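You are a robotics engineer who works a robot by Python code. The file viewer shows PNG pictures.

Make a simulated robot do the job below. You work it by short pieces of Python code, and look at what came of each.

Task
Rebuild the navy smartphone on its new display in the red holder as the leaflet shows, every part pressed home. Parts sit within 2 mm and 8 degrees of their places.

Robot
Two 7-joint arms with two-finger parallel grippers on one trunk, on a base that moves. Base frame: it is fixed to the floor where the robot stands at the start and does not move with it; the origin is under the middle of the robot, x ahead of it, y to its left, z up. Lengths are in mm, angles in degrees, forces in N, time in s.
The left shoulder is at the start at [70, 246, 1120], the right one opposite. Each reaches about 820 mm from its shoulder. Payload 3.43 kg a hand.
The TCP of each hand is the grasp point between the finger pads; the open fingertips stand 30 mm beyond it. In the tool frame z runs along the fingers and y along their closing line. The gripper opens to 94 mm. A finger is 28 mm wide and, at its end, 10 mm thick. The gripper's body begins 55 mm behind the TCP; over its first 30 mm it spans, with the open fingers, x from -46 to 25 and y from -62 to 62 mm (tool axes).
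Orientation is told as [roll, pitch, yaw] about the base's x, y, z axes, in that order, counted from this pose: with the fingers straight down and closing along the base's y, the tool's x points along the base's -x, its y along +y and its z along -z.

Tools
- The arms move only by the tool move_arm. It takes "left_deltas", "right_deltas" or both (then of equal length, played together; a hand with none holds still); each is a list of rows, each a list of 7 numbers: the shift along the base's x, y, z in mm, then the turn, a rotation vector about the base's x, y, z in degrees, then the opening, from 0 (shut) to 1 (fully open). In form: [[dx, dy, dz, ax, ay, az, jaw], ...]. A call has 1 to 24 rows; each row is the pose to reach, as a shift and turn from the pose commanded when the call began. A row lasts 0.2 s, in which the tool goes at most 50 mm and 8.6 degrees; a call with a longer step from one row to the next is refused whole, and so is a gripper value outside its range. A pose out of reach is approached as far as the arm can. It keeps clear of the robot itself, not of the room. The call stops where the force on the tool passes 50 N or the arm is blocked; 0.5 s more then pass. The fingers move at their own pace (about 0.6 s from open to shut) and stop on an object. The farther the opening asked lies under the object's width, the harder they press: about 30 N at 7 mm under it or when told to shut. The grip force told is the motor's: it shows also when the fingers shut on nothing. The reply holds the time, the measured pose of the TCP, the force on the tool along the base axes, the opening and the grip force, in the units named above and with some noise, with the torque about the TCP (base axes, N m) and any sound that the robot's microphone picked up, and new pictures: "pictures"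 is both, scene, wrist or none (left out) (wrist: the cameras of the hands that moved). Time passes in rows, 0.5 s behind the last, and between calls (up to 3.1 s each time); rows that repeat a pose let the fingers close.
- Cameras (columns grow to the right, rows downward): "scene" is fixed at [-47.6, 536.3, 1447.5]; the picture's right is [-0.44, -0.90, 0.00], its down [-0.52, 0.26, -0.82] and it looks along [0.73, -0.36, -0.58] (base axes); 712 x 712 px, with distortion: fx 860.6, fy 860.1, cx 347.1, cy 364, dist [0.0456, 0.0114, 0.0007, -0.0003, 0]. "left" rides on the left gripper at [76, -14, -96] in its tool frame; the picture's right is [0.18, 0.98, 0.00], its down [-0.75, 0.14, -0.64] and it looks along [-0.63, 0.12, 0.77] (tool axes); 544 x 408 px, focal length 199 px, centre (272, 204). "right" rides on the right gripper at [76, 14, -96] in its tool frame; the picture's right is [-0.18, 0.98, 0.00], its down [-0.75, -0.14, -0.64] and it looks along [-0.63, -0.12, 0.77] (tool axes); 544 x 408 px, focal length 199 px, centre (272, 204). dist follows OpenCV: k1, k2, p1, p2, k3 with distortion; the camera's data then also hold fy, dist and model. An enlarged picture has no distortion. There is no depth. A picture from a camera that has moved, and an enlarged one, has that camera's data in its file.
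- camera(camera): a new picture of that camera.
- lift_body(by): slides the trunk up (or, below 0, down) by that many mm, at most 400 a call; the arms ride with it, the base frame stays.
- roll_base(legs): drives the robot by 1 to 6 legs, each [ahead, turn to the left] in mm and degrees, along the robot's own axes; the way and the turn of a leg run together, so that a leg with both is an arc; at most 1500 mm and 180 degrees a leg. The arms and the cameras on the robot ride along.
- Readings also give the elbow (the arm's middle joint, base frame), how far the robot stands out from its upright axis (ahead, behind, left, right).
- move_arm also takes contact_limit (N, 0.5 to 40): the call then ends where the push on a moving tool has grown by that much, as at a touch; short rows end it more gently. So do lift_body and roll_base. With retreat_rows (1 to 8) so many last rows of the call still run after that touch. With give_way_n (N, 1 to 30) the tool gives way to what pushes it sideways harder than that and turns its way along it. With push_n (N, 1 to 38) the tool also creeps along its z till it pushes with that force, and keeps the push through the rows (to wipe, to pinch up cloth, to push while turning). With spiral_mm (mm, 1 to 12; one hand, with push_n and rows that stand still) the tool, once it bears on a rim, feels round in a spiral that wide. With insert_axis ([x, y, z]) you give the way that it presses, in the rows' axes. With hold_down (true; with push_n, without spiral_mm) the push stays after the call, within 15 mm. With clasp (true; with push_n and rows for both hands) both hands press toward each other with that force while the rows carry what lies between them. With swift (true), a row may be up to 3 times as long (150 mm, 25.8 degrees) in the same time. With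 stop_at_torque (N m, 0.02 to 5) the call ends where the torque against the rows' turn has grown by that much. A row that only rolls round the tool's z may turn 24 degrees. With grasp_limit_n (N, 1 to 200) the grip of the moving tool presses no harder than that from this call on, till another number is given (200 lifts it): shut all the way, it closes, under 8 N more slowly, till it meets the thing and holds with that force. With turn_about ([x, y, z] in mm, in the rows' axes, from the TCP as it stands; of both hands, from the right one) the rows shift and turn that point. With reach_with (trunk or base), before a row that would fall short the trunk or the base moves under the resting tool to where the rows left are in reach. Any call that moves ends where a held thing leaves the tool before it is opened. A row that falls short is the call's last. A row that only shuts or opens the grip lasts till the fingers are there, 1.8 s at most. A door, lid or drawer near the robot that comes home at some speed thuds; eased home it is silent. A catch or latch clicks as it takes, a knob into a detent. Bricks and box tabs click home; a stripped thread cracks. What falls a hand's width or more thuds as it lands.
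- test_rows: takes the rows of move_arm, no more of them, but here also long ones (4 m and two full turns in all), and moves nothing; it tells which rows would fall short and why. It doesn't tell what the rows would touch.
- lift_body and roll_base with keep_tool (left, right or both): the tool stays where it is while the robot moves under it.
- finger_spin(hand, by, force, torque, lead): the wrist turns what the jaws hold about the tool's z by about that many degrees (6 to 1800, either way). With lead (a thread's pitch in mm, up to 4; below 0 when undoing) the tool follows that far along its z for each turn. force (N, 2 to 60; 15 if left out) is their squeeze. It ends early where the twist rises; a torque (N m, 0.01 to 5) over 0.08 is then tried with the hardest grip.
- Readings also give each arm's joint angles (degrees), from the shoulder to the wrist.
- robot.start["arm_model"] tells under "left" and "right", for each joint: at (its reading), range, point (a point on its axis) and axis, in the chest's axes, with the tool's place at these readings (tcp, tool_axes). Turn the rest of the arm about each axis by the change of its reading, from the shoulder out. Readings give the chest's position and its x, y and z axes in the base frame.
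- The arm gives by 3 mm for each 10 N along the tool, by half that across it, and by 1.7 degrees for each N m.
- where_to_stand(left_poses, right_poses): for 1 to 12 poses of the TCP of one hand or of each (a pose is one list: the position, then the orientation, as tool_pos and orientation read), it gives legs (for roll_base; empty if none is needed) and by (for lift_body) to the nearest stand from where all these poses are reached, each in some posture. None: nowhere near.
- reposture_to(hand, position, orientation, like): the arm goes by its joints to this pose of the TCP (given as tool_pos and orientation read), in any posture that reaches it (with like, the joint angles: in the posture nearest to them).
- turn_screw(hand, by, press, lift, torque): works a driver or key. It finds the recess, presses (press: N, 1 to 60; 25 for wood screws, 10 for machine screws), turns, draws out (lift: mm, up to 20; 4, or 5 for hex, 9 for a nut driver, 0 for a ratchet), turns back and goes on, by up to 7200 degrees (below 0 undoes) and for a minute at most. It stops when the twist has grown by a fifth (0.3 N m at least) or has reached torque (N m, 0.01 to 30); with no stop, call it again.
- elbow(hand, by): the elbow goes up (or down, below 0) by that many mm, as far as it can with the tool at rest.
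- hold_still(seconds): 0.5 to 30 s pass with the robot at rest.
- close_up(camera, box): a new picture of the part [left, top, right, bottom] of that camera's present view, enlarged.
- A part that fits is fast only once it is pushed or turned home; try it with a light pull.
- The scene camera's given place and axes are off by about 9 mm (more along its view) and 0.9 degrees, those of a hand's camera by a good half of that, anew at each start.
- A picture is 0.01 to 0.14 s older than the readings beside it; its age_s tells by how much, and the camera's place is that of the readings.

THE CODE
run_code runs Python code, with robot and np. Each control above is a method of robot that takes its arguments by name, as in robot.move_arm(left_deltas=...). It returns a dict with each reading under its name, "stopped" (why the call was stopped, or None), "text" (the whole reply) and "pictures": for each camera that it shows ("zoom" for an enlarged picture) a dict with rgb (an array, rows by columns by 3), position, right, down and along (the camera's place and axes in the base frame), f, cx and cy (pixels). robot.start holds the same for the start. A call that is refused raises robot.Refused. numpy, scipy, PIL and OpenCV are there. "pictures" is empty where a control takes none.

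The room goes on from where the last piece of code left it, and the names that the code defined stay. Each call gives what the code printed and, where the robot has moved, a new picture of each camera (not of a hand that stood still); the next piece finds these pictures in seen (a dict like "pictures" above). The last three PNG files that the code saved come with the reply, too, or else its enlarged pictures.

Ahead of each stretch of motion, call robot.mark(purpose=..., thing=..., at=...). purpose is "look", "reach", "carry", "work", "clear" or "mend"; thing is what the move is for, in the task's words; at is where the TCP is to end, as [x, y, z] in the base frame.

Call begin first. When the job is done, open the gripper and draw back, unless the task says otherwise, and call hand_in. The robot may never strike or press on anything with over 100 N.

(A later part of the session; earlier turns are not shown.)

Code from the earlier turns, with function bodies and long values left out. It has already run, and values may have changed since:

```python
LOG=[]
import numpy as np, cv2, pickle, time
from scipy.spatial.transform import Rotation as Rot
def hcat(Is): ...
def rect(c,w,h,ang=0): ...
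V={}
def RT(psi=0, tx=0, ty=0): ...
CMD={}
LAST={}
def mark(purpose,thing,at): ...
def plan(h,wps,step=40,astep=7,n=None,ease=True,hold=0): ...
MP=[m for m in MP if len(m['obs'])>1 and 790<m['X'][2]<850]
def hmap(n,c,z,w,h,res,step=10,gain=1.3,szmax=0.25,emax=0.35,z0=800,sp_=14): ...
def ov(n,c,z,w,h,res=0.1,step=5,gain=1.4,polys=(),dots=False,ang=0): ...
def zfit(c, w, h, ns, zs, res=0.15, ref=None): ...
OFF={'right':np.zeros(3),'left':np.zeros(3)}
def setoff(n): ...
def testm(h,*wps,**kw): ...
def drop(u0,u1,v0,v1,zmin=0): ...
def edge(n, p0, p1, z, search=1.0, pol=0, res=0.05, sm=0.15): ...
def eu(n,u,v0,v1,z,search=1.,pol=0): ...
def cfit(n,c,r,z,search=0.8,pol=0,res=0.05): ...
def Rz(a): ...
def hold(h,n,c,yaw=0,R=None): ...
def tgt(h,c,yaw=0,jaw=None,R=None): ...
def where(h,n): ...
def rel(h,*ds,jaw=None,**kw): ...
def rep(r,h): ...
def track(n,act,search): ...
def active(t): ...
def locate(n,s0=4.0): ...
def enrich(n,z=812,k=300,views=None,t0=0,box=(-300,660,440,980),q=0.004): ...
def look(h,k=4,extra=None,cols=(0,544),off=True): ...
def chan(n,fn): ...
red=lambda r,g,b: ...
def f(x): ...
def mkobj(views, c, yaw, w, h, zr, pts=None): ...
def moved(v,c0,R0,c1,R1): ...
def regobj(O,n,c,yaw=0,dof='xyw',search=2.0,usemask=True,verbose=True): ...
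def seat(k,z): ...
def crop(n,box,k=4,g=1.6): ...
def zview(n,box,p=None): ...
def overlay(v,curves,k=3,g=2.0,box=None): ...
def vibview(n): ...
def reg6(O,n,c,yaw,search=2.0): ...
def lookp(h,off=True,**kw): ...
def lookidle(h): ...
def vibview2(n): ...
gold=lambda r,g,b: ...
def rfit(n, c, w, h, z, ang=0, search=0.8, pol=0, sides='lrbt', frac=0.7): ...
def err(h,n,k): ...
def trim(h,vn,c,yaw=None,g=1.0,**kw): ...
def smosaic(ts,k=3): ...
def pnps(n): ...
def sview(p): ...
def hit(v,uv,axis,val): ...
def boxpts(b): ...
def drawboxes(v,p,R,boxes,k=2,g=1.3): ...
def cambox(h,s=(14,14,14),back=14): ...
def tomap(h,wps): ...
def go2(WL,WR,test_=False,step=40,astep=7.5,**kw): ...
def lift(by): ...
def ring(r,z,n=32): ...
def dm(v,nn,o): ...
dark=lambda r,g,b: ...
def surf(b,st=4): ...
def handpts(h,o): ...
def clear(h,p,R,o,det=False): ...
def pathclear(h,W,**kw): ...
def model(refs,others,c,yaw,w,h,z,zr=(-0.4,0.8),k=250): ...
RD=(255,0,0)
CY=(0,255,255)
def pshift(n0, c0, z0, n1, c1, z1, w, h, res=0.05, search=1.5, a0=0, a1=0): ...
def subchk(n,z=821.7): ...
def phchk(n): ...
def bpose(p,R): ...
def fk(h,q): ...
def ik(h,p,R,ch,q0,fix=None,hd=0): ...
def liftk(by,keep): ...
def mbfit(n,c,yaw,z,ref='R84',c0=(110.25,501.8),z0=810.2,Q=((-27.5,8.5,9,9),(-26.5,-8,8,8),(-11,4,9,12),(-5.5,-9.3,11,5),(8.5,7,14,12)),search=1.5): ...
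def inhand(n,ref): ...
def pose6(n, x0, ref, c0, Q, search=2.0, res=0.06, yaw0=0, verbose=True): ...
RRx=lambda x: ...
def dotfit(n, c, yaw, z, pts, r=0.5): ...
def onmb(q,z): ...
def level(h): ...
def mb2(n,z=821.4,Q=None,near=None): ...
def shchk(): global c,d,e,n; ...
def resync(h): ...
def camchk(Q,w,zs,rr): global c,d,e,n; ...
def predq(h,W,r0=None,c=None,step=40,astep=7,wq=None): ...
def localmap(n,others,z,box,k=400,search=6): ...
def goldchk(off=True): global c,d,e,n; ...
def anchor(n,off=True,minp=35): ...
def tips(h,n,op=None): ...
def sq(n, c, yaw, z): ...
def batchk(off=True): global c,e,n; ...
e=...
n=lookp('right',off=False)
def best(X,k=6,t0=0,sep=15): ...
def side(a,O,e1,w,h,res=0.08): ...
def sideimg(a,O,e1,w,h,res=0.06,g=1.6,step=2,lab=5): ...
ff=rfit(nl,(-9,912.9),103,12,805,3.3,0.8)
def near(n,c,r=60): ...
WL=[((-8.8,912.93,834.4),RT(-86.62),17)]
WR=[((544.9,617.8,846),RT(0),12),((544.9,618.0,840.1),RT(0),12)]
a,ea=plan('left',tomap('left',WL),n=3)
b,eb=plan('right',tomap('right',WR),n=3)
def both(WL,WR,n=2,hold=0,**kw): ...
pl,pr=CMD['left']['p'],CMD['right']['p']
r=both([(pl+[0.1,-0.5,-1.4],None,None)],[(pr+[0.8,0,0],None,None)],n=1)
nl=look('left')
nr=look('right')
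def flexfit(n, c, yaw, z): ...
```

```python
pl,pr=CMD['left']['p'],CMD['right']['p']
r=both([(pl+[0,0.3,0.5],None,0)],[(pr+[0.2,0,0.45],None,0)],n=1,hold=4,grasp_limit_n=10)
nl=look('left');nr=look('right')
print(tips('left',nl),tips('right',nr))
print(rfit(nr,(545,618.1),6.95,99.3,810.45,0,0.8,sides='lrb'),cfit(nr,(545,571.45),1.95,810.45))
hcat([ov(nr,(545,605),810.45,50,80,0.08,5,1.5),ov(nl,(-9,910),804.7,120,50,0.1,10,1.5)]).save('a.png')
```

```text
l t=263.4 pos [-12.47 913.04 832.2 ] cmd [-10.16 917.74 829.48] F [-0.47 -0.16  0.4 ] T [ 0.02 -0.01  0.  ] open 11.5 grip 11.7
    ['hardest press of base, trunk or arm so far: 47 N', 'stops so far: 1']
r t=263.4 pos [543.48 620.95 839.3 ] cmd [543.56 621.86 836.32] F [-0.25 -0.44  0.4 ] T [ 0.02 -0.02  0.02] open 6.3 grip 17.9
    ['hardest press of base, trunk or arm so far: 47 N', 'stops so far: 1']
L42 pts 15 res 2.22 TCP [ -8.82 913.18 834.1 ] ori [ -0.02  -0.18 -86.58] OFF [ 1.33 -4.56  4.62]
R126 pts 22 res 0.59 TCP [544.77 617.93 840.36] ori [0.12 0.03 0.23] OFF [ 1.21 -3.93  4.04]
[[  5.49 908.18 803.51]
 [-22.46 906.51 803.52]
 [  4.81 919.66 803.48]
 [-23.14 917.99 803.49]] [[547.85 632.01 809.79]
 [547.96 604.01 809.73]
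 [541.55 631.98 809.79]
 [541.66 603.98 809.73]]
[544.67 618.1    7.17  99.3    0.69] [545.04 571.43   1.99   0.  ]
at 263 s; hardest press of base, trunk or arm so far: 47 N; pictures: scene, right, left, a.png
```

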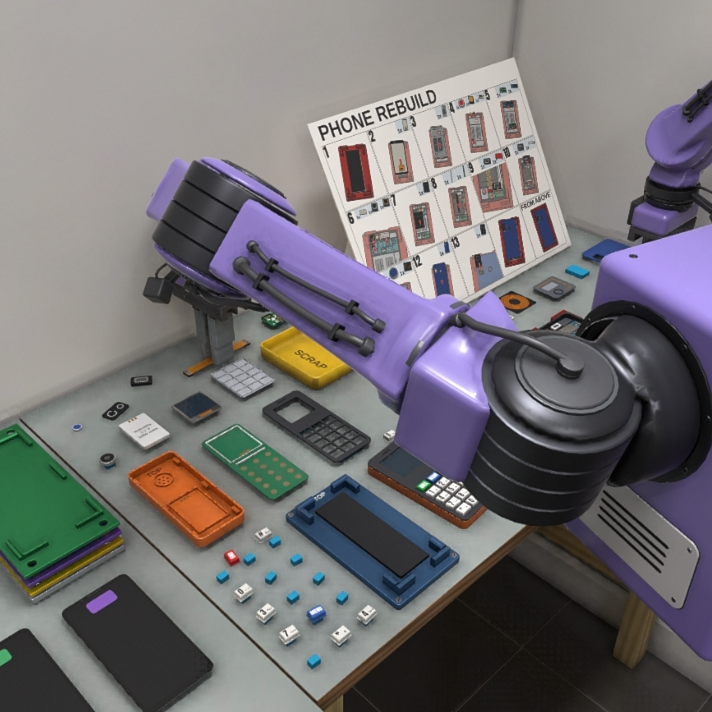

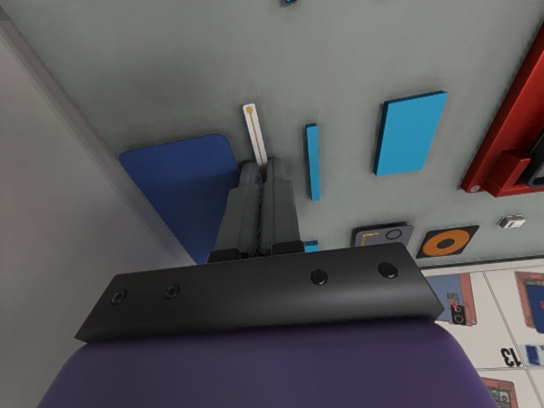

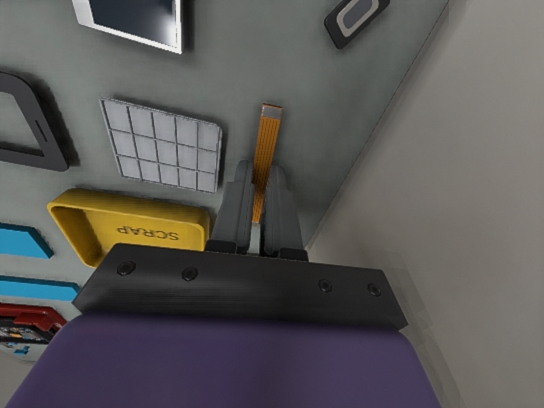

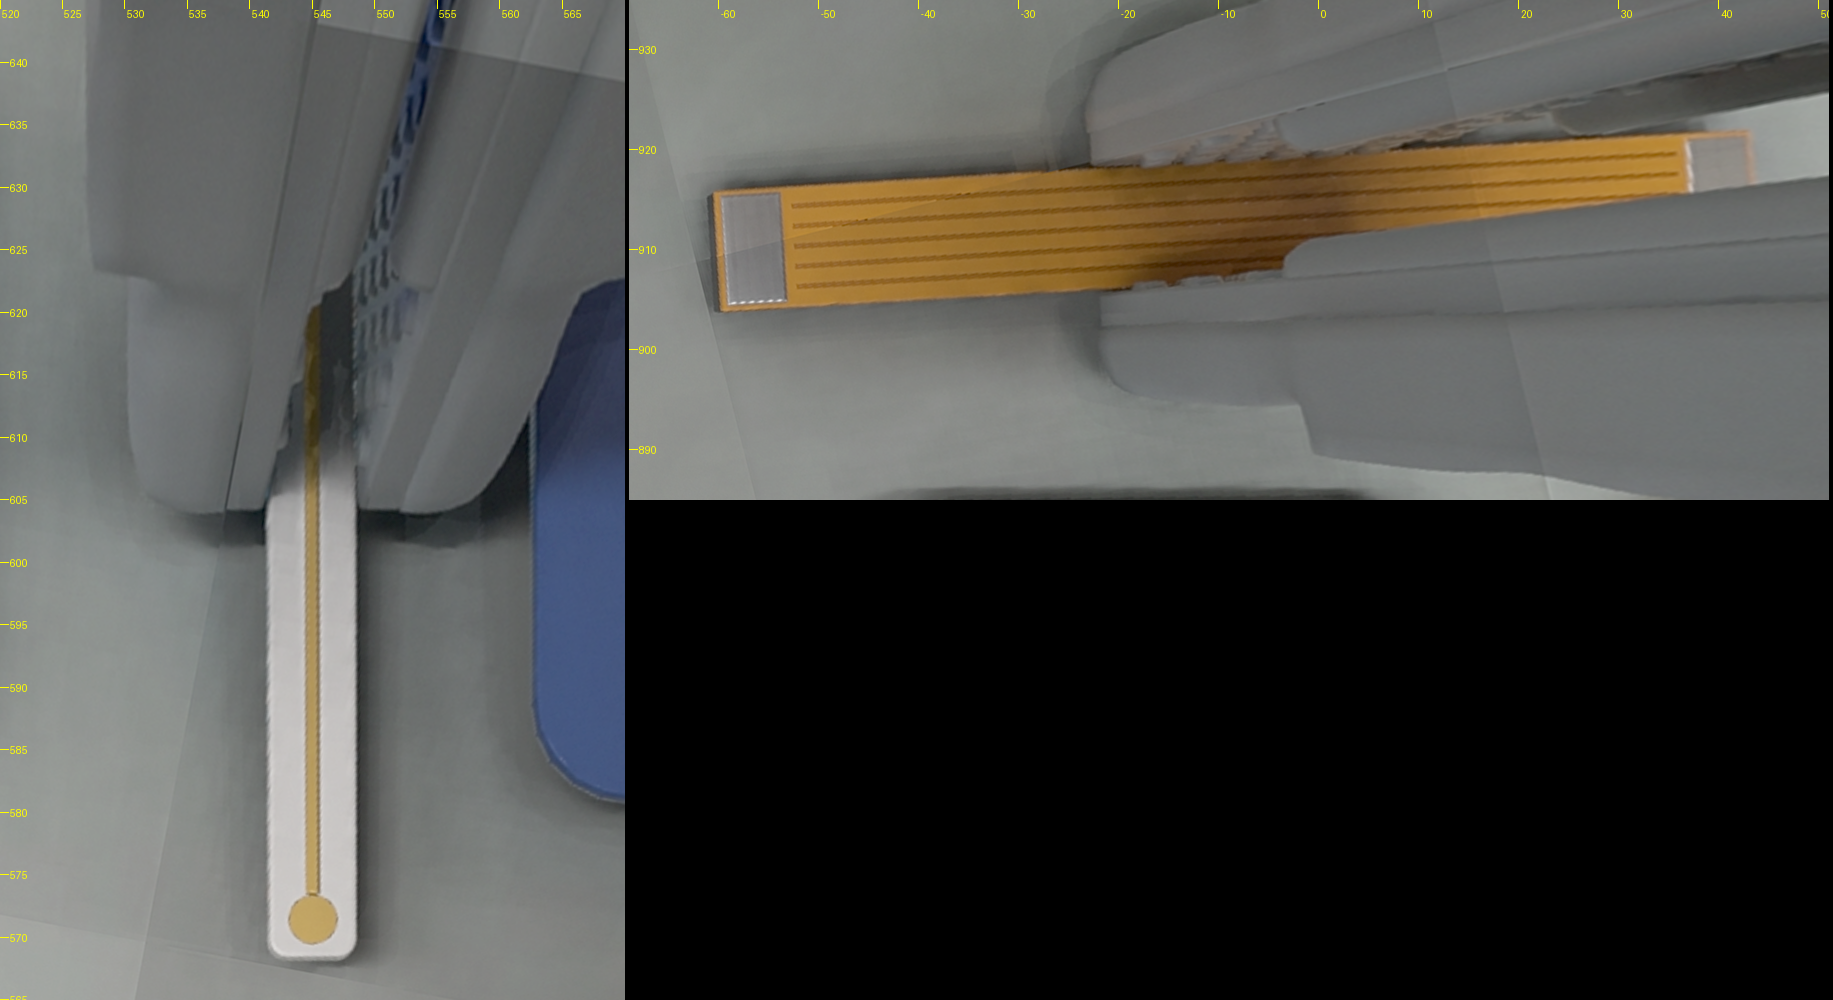

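```python
def coaxfit(n,c,yaw,z,vmax=-16):
    # near disc and the two edges of the near part
    R2=Rz(yaw)[:2,:2];P=lambda x,y:np.array(c[:2])+R2@[x,y]
    d=cfit(n,P(0,-47),1.97,z,0.9)
    e1=edge(n,P(0.55,-43),P(0.55,-35),z,1.0,1)[0];e2=edge(n,P(0.55,vmax-8),P(0.55,vmax),z,1.0,1)[0]
    y=yaw-np.degrees((e2-e1)/(vmax-4+39))
    return np.r_[d[:2]+Rz(y)[:2,:2]@[0,47],z],y,d[2]
c,y,rr=coaxfit(nr,(545,618.3),0,810.45);print(c,y,rr);hold('right',nr,c,y)
def flexpose(n,c,yaw,z):
    R2=Rz(yaw)[:2,:2];P=lambda x,y:np.array(c[:2])+R2@[x,y]
    pl=rfit(n,P(-48.2,0),6.3,11.0,z,yaw,0.8)
    e1=edge(n,P(-50,6),P(-40,6),z,0.9)[0];e2=edge(n,P(40,6),P(50,6),z,0.9)[0]
    y=yaw-np.degrees((e2-e1)/90)
    return pl,y,e1,e2
for a,z in(('L38',804.94),('L39',804.61),('L41',804.67),(nl,804.75)): print(a,flexpose(a,(-8.7,912.95),3.4,z))
print(flexfit(nl,ff[:2],3.4,804.7))
FXV=nl;CXV=nr
hold('left',nl,(-8.65,912.97,804.75),3.4)
CX=np.array([369.15,558.6])
WR=[((544,617.5,858),RT(0),0),((500,600,880),RT(0),0),((400,565,882),RT(0),0),tgt('right',np.r_[CX,835],0.05)]
for ps in(-180,0):
  WL=[((-8,910,860),RT(-86.6),0),((20,860,905),RT(-86.6+(ps+86.6)*0.2),0),((100,740,915),RT(-86.6+(ps+86.6)*0.6),0),((190,610,900),RT(ps),0)]
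  print(ps);print(predq('left',WL+[((335,559,856),RT(ps),0)]).round(0)[::3]);print(min(pathclear('left',WL)));testm('left',*WL)
print(predq('right',WR).round(0)[::2])
```

```text
[544.95 618.43 810.45] 0.113928124 1.9911879536751929
in hand [-0.44 -0.2  29.91]
L38 (array([-57.02, 910.36,   6.63,  11.37,   3.53]), np.float32(3.432368), np.float32(0.021971703), np.float32(-0.028871823))
L39 (array([-56.91, 910.37,   6.72,  11.38,   3.64]), np.float32(3.3715656), np.float32(0.021795845), np.float32(0.06646071))
L41 (array([-56.93, 910.37,   6.7 ,  11.38,   3.45]), np.float32(3.3774493), np.float32(0.021297647), np.float32(0.056720354))
L42 (array([-56.86, 910.35,   6.74,  11.44,   3.57]), np.float32(3.3883603), np.float32(0.012108517), np.float32(0.03039217))
[ -8.74 912.93 805.01]
in hand [-0.17 -0.13 29.35]
-180
[[-181.  638. 1152.  108.   26.   46.   60.  -32.  -82.  -27.]
 [-202.  625. 1186.  116.   30.   47.   75.  -35.  -84.  -33.]
 [-208.  618. 1200.  119.   31.   51.   88.  -39.  -83.  -40.]
 [-199.  616. 1208.  120.   29.   55.   98.  -42.  -82.  -47.]
 [-176.  618. 1211.  120.   25.   60.  107.  -45.  -81.  -53.]
 [-127.  623. 1204.  116.   16.   65.  108.  -47.  -80.  -59.]
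 [ -42.  610. 1185.  112.   -1.   67.   94.  -46.  -79.  -55.]]
18.9
17 every row is in reach
0
[[-181.  638. 1152.  108.   26.   45.   60.  -32.  -82.  -27.]
 [-191.  620. 1203.  120.   27.   41.   76.  -30.  -80.   -2.]
 [-179.  602. 1241.  128.   23.   37.   89.  -29.  -72.   23.]
 [-142.  578. 1277.  136.   15.   35.  100.  -25.  -64.   48.]
 [ -91.  543. 1306.  143.    3.   37.  108.  -19.  -54.   72.]
 [ -29.  515. 1303.  144.  -10.   42.  105.  -12.  -51.   88.]
 [  40.  503. 1258.  136.  -24.   45.   88.   -8.  -55.   94.]]
19.0
15 every row is in reach
[[ 467.  388. 1285.  141.   18.   -3.  100.   -6.  -48.   -3.]
 [ 434.  372. 1315.  149.   12.   -1.  111.   -5.  -44.    2.]
 [ 398.  365. 1333.  153.    6.    4.  121.   -4.  -39.    7.]
 [ 369.  376. 1333.  153.    1.   10.  125.   -3.  -33.   11.]]
at 263 s; hardest press of base, trunk or arm so far: 47 N; pictures: scene
```

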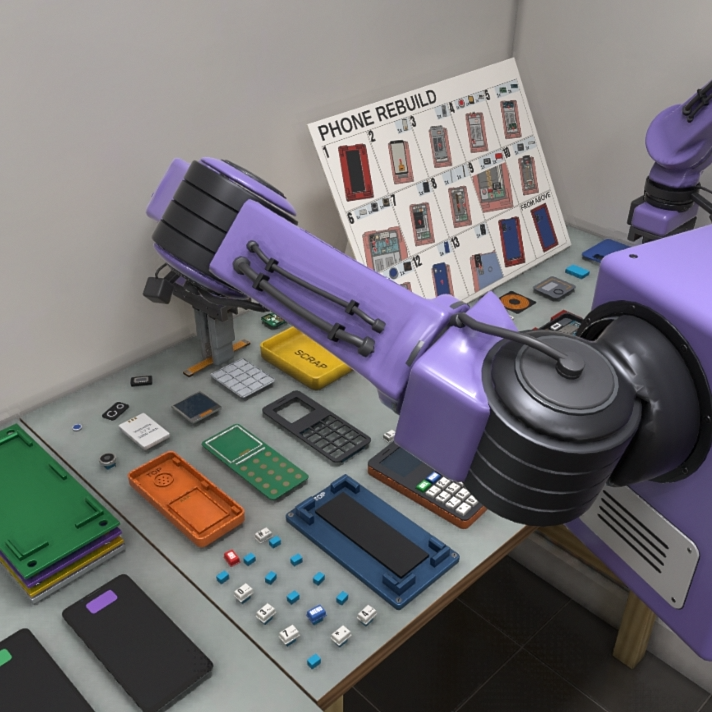

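```python
ps=-180
WL=[((-8,910,860),RT(-86.6),0),((20,860,905),RT(-86.6+(ps+86.6)*0.2),0),((100,740,915),RT(-86.6+(ps+86.6)*0.6),0),((190,610,900),RT(ps),0)]
go2(WL,WR,test_=True)
drop(535,555,560,675,806);drop(-65,48,900,926,0)
mark('carry','coax cable',(369.15,558.6,859))
r=go2(WL,WR)
def coaxchk(off=True):
    global n,c,e
    n=lookp('right',off=off);c,e=where('right',n);print('held',c,e,'ERR',c[:2]-CX);print('seen',coaxfit(n,c,e[2],c[2]));print(tips('right',n))
    hcat([ov(n,(367,545),c[2],36,100,0.1,5,1.5,polys=[(rect(c[:2],7,99.7,e[2]),RD)]),ov(n,(367,545),822.3,36,100,0.1,5,1.5,polys=[(rect(CX,8.1,44.5,0.07),CY)]),ov(n,(340,530),822.3,84,100,0.1,5,1.5)]).save('a.png')
coaxchk()
```

```text
16 every row is in reach
l t=267.2 pos [187.47 611.6  897.1 ] cmd [188.67 614.56 895.38] F [ 0.32 -0.63  0.4 ] T [ 0.    0.01 -0.01] open 11.5 grip 11.2
    ['hardest press of base, trunk or arm so far: 47 N', 'stops so far: 1']
r t=267.2 pos [367.61 559.91 861.7 ] cmd [367.76 562.02 860.87] F [0.63 0.64 0.3 ] T [-0.   -0.04  0.01] open 6.3 grip 17.5
    ['hardest press of base, trunk or arm so far: 47 N', 'stops so far: 1']
R127 pts 59 res 0.12 TCP [370.11 558.37 864.77] ori [-0.39  0.25  0.27] OFF [ 2.35 -3.66  3.89]
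reg6: few 0
  last phone pose TCP [369.58 558.95 864.8 ] [-0.39  0.25  0.43] OFF [ 1.83 -3.08  3.92]
held [369.65 559.19 834.88] [-0.51  0.22  0.32] ERR [0.5  0.59]
seen (array([369.64, 559.3 , 834.88]), np.float64(0.41194508654572376), np.float64(2.005294686493199))
[[372.5  572.76 834.09]
 [372.71 544.76 834.28]
 [366.2  572.72 834.12]
 [366.41 544.72 834.31]]
at 267 s; hardest press of base, trunk or arm so far: 47 N; pictures: scene, right, left, a.png
```

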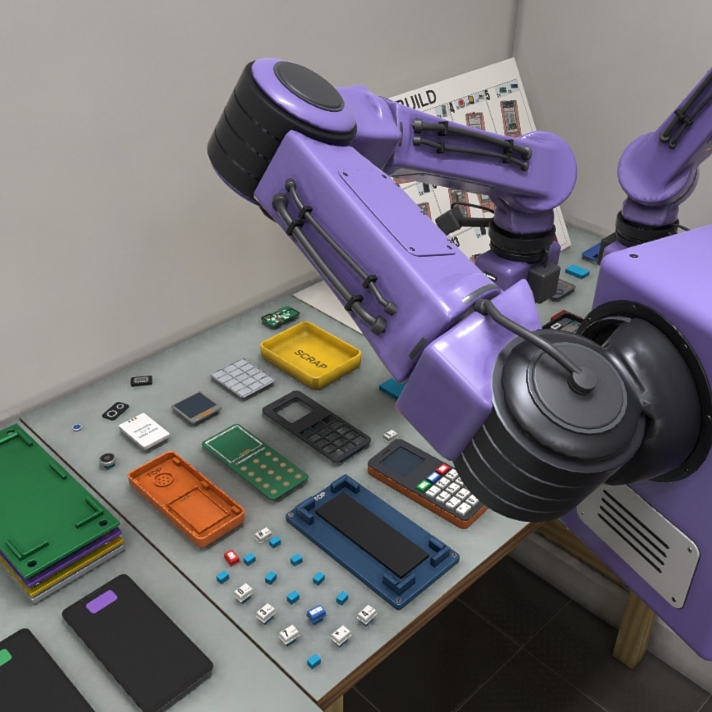

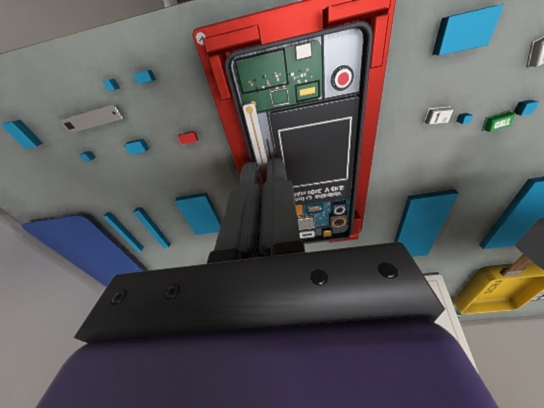

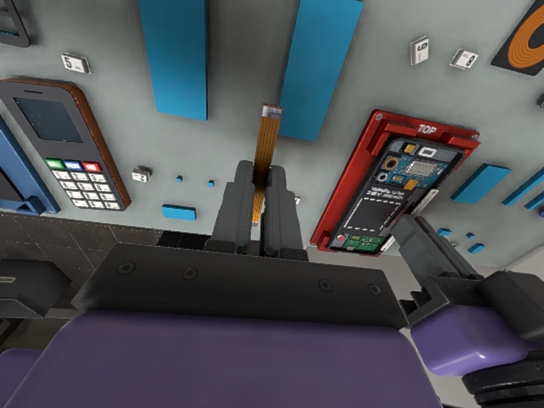

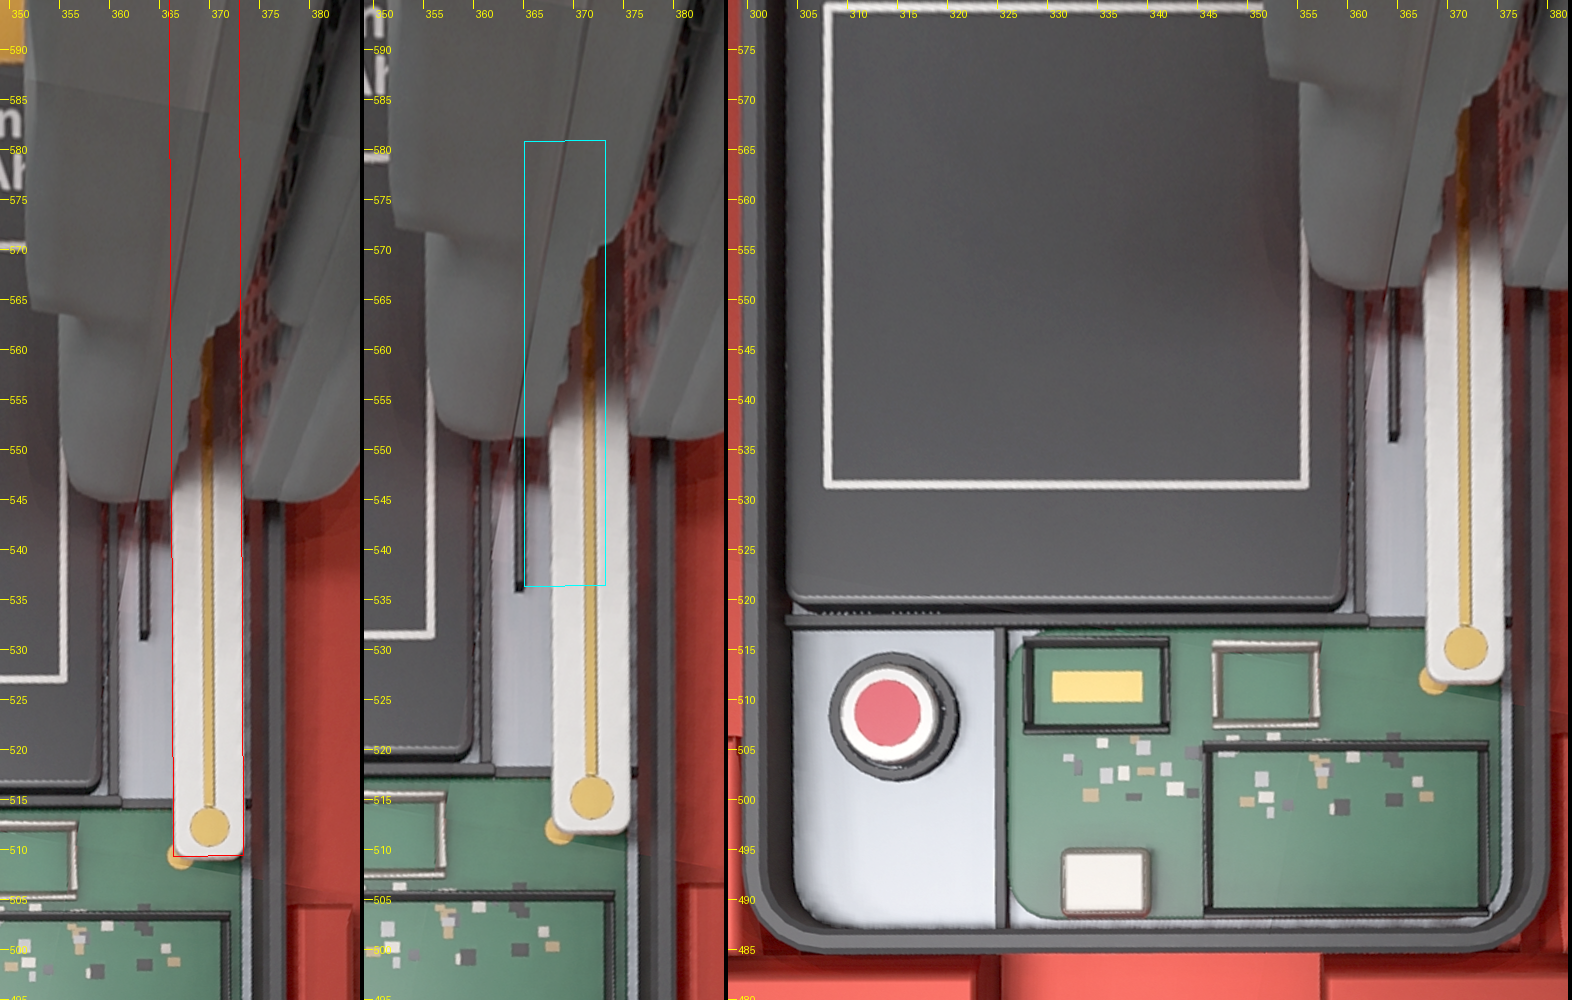

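```python
print(eu(n,365,537.5,548,822.5,0.6,1),[ (eu(a,365.15,540,578,822.5,0.5,1),eu(a,374.05,540,578,822.5,0.5,1)) for a in('R63','R103')])
CX=np.array([369.05,558.9])
c_,y_,_=coaxfit(n,c,e[2],c[2]);hold('right',n,c_,R=Rot.from_euler('xyz',[e[0],e[1],y_],degrees=True).as_matrix())
r=trim('right',n,np.r_[CX,829.4],0.07,n=3,contact_limit=3)
coaxchk(False);print(eu(n,365,537.5,546,822.5,0.6,1))
```

```text
365.23474 [(np.float32(365.17548), np.float32(374.1283)), (np.float32(365.18198), np.float32(374.10962))]
in hand [-0.55 -0.19 29.91]
r t=268.3 pos [365.69 559.48 856.6 ] cmd [367.16 561.63 855.39] F [-0.51  0.69  0.4 ] T [ 0.02 -0.02  0.01] open 6.3 grip 18.1
    ['hardest press of base, trunk or arm so far: 47 N', 'stops so far: 1']
R128 pts 57 res 0.15 TCP [368.9  557.96 859.23] ori [-0.29  0.26 -0.23] OFF [ 1.73 -3.67  3.84]
reg6: few 0
  last phone pose TCP [368.37 558.54 859.26] [-0.29  0.26 -0.07] OFF [ 1.21 -3.09  3.87]
held [368.42 558.94 829.35] [-0.41  0.24 -0.09] ERR [-0.63  0.04]
seen (array([368.43, 558.92, 829.35]), np.float64(-0.10831021007258648), np.float64(2.001305020741459))
[[371.4  572.38 828.58]
 [371.36 544.38 828.72]
 [365.1  572.39 828.61]
 [365.06 544.39 828.75]]
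365.625
at 268 s; hardest press of base, trunk or arm so far: 47 N; pictures: scene, right, a.png
```

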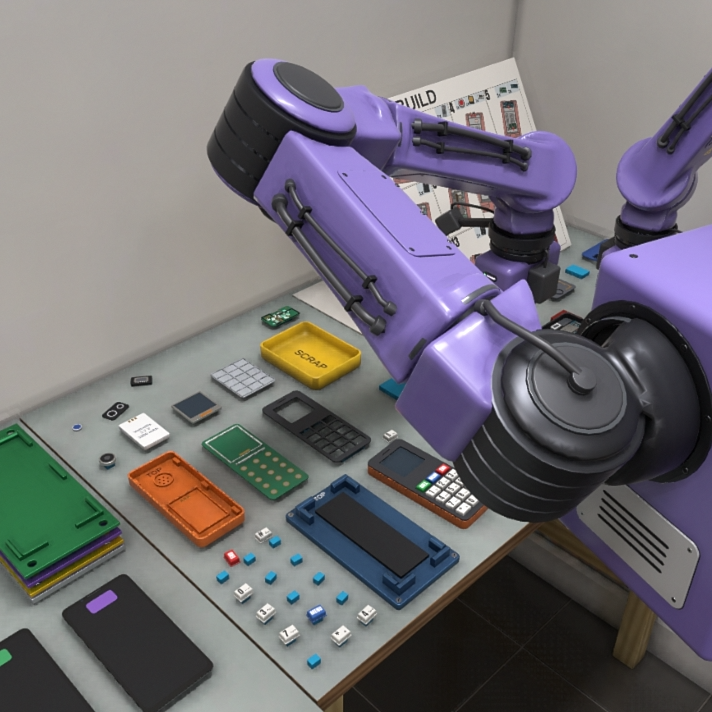

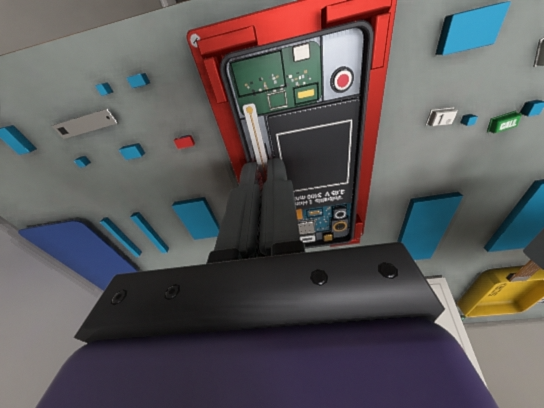

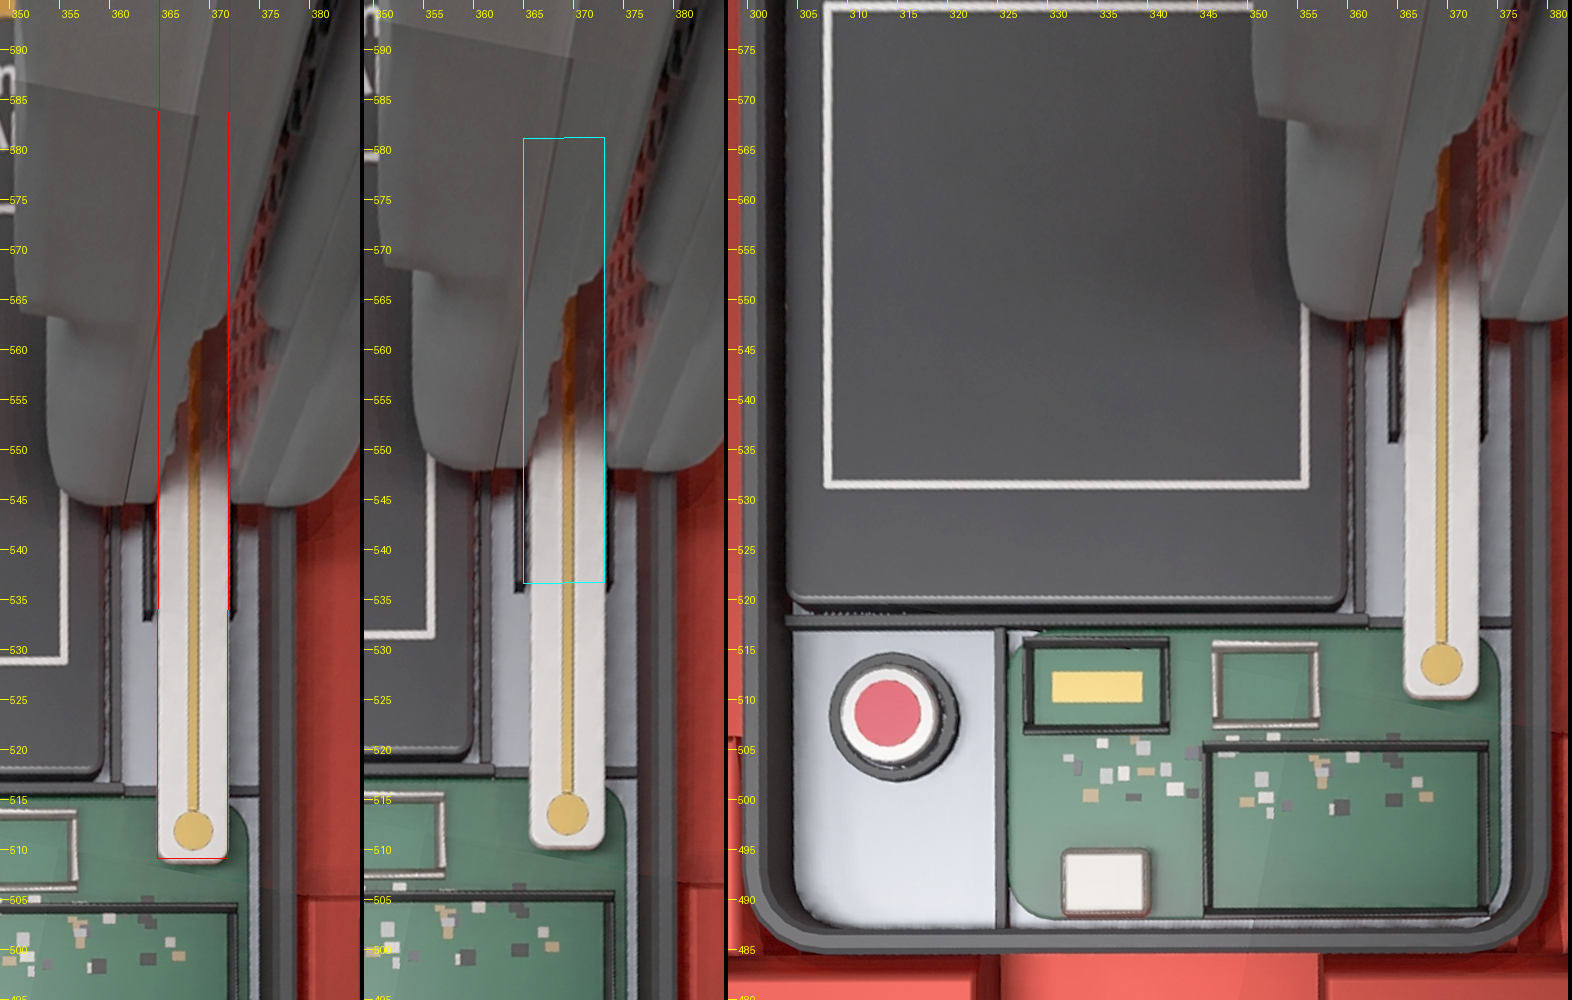

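```python
CX=np.array([369.2,558.9])
r=rel('right',(0.75,0,-0.3),n=1)
coaxchk(False)
```

```text
r t=268.9 pos [367.37 559.14 856.8 ] cmd [367.91 561.63 855.09] F [ 0.7  -0.75 -0.5 ] T [ 0.03 -0.03  0.02] open 6.3 grip 18.2
    ['hardest press of base, trunk or arm so far: 47 N', 'stops so far: 1']
R129 pts 43 res 0.15 TCP [369.9  557.74 858.98] ori [-0.34  0.29 -0.24] OFF [ 1.98 -3.89  3.89]
reg6: few 2
  last phone pose TCP [369.37 558.32 859.01] [-0.34  0.29 -0.08] OFF [ 1.45 -3.31  3.92]
held [369.41 558.69 829.1 ] [-0.46  0.26 -0.1 ] ERR [ 0.21 -0.21]
seen (array([369.41, 558.69, 829.1 ]), np.float64(-0.10509455561523934), np.float64(2.002794139139836))
[[372.38 572.14 828.31]
 [372.35 544.14 828.48]
 [366.08 572.14 828.34]
 [366.05 544.14 828.51]]
at 269 s; hardest press of base, trunk or arm so far: 47 N; pictures: scene, a.png
```

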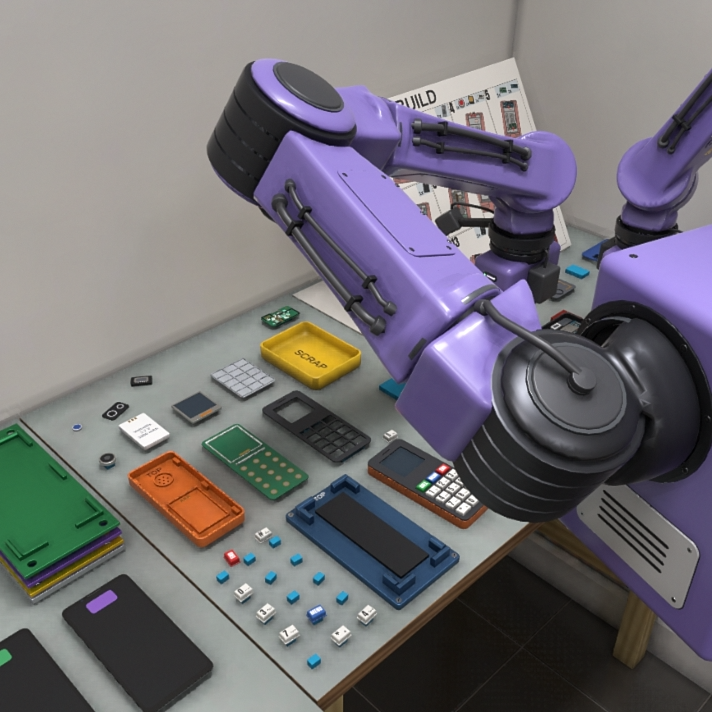

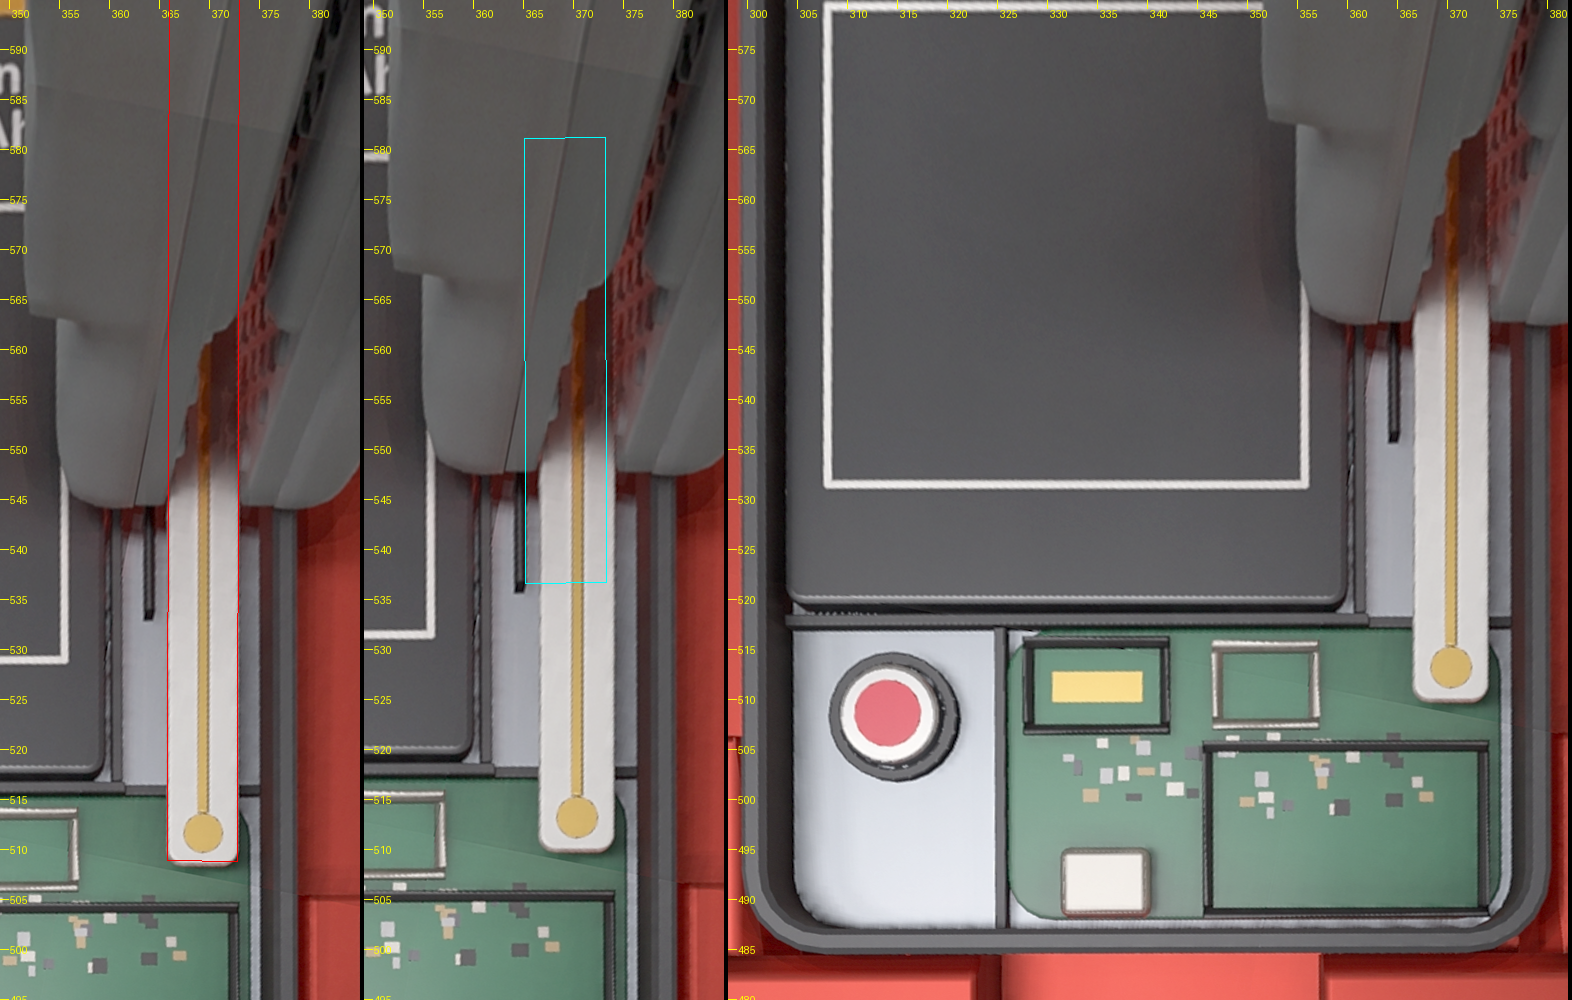

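```python
mark('clear','coax cable',(369.3,558.5,859))
r=rel('right',(0,0,0),jaw=11,n=1,hold=1)
n=lookp('right',off=False);nl=lookp('left',off=True)
for z in(823,824): print(z,coaxfit(n,(369.2,558.8),0,z))
hcat([ov(n,(367,545),823.5,36,100,0.1,5,1.5,polys=[(rect(CX,7,99.7,0.07),CY)]),ov(nl,(367,560),823.5,36,110,0.11,5,1.5,polys=[(rect(CX,7,99.7,0.07),CY)])]).save('a.png')
```

```text
r t=269.4 pos [367.62 559.27 856.7 ] cmd [367.91 561.63 855.09] F [ 0.06  0.82 -0.2 ] T [-0.01 -0.02  0.01] open 11.0 grip 0.0
    ['hardest press of base, trunk or arm so far: 47 N', 'stops so far: 1']
R130 pts 42 res 0.19 TCP [370.1  557.85 858.88] ori [-0.33  0.28 -0.24] OFF [ 2.19 -3.78  3.79]
reg6: few 0
  last phone pose TCP [369.57 558.43 858.91] [-0.33  0.28 -0.08] OFF [ 1.66 -3.2   3.82]
L43 pts 90 res 0.27 TCP [190.15 610.76 899.46] ori [  -0.63    0.12 -179.76] OFF [ 1.48 -3.8   4.08]
reg6: few 0
  last phone pose TCP [189.47 610.84 899.49] [  -0.63    0.12 -179.6 ] OFF [ 0.81 -3.72  4.11]
823 (array([369.16, 558.81, 823.  ]), np.float32(-0.13021417), np.float64(2.00389246692634))
824 (array([369.03, 558.59, 824.  ]), np.float32(-0.12898417), np.float64(1.9850322062944936))
at 269 s; hardest press of base, trunk or arm so far: 47 N; pictures: scene, right, a.png
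```

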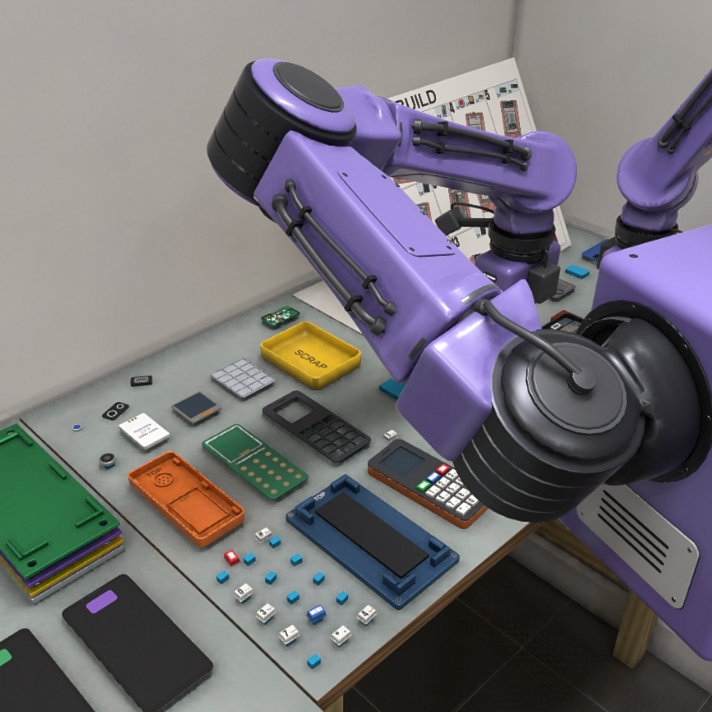

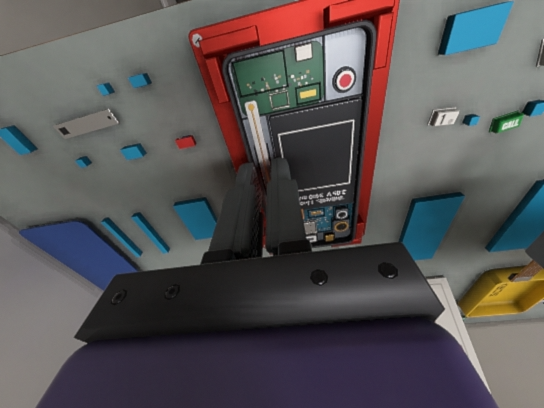

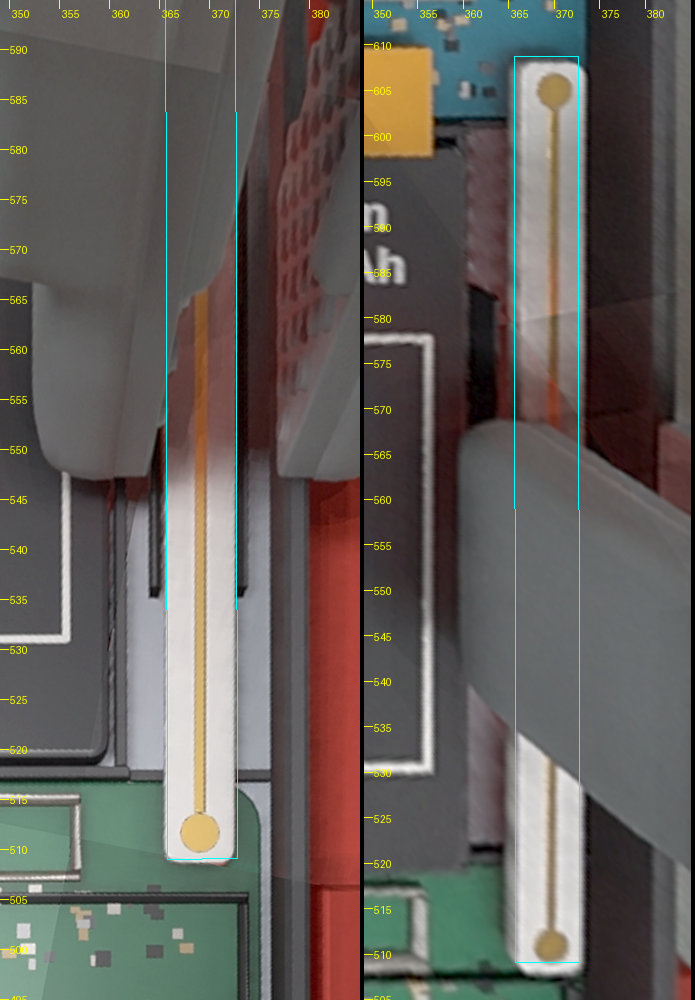

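```python
mark('work','coax cable',(379.7,558.8,853.5))
r=rel('right',(2,0.1,2.0),(8,0.3,2.0),(10.1,0.4,0),(10.1,0.4,-2.5),n=4)
n=lookp('right',off=False);print(tips('right',n));print(coaxfit(n,(369.2,558.8),0,824))
hcat([ov(n,(375,545),824,50,100,0.1,5,1.5,polys=[(rect(CX,7,99.7,0.07),CY)])]).save('a.png')
```

```text
r t=270.6 pos [376.81 560.7  855.3 ] cmd [378.01 562.03 852.59] F [-0.07  0.44 -0.3 ] T [-0.    0.02 -0.02] open 11.0 grip 0.1
    ['hardest press of base, trunk or arm so far: 47 N', 'stops so far: 1']
R131 pts 40 res 0.27 TCP [380.32 559.01 856.35] ori [-0.34  0.33 -0.25] OFF [ 2.31 -3.02  3.76]
reg6: few 0
  last phone pose TCP [379.79 559.62 856.38] [-0.34  0.33 -0.09] OFF [ 1.78 -2.4   3.79]
[[385.14 573.43 825.66]
 [385.1  545.43 825.83]
 [374.14 573.45 825.72]
 [374.1  545.45 825.89]]
(array([369.03, 558.6 , 824.  ]), np.float32(-0.10902217), np.float64(2.0041427141089954))
at 271 s; hardest press of base, trunk or arm so far: 47 N; pictures: scene, right, a.png
```

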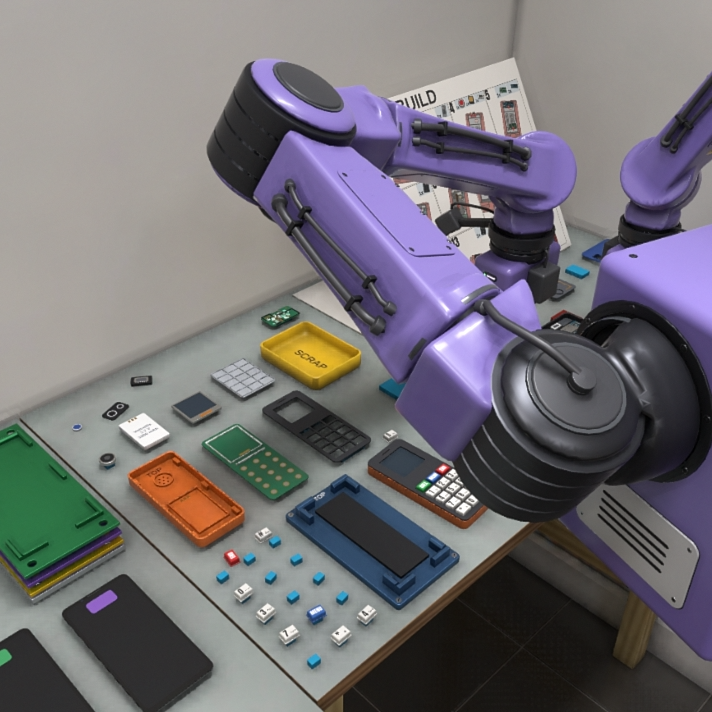

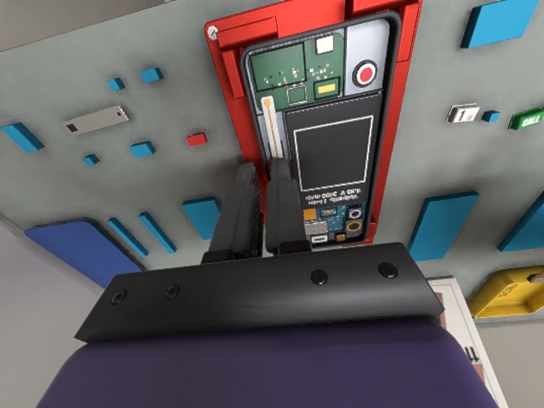

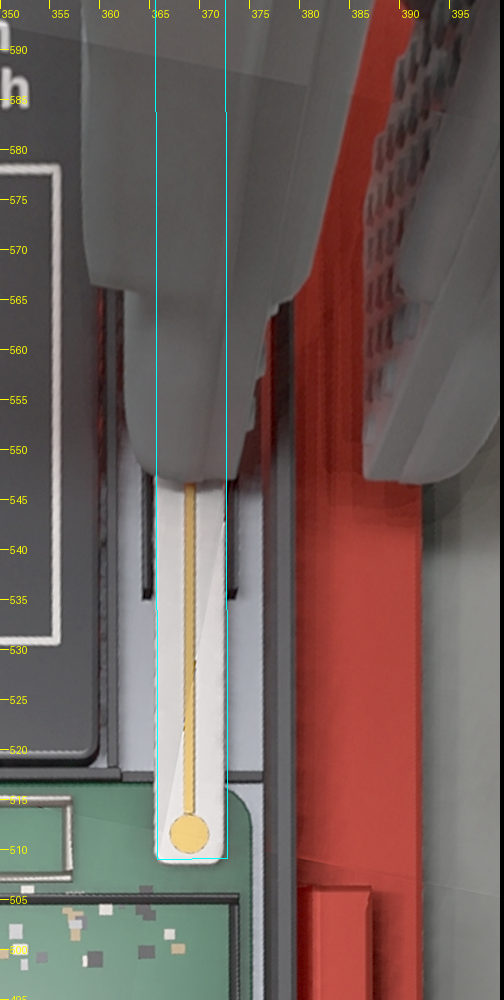

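```python
r=rel('right',(0,-0.3,-9.5),n=5,contact_limit=14)
n=lookp('right',off=False);print(tips('right',n));print(coaxfit(n,(369.2,558.8),0,823))
hcat([ov(n,(345,560),822.5,90,160,0.14,5,1.5,polys=[(rect(CX,7,99.7,0.07),CY)])]).save('a.png')
```

```text
r t=272.4 pos [378.49 560.37 850.2 ] cmd [378.01 561.93 849.61] F [ 0.92 -1.04  3.  ] T [ 0.07  0.05 -0.01] open 10.9 grip 0.0
    ['heard: snap', 'hardest press of base, trunk or arm so far: 47 N', 'stops so far: 1', "stopped in row 5 (right hand): the force on the tool changed by as much as was asked; the commanded pose now lies on the row's line, as far along as the tool got"]
R132 pts 34 res 0.29 TCP [380.37 559.19 853.33] ori [-0.26  0.37 -0.22] OFF [ 2.36 -2.74  3.71]
reg6: few 0
  last phone pose TCP [379.84 559.8  853.36] [-0.26  0.37 -0.06] OFF [ 1.83 -2.13  3.74]
[[385.11 573.66 822.66]
 [385.08 545.66 822.79]
 [374.21 573.67 822.73]
 [374.18 545.67 822.86]]
(array([368.89, 558.65, 823.  ]), np.float32(-0.080105625), np.float64(1.999711283214069))
at 272 s; hardest press of base, trunk or arm so far: 47 N; pictures: scene, right, a.png
```

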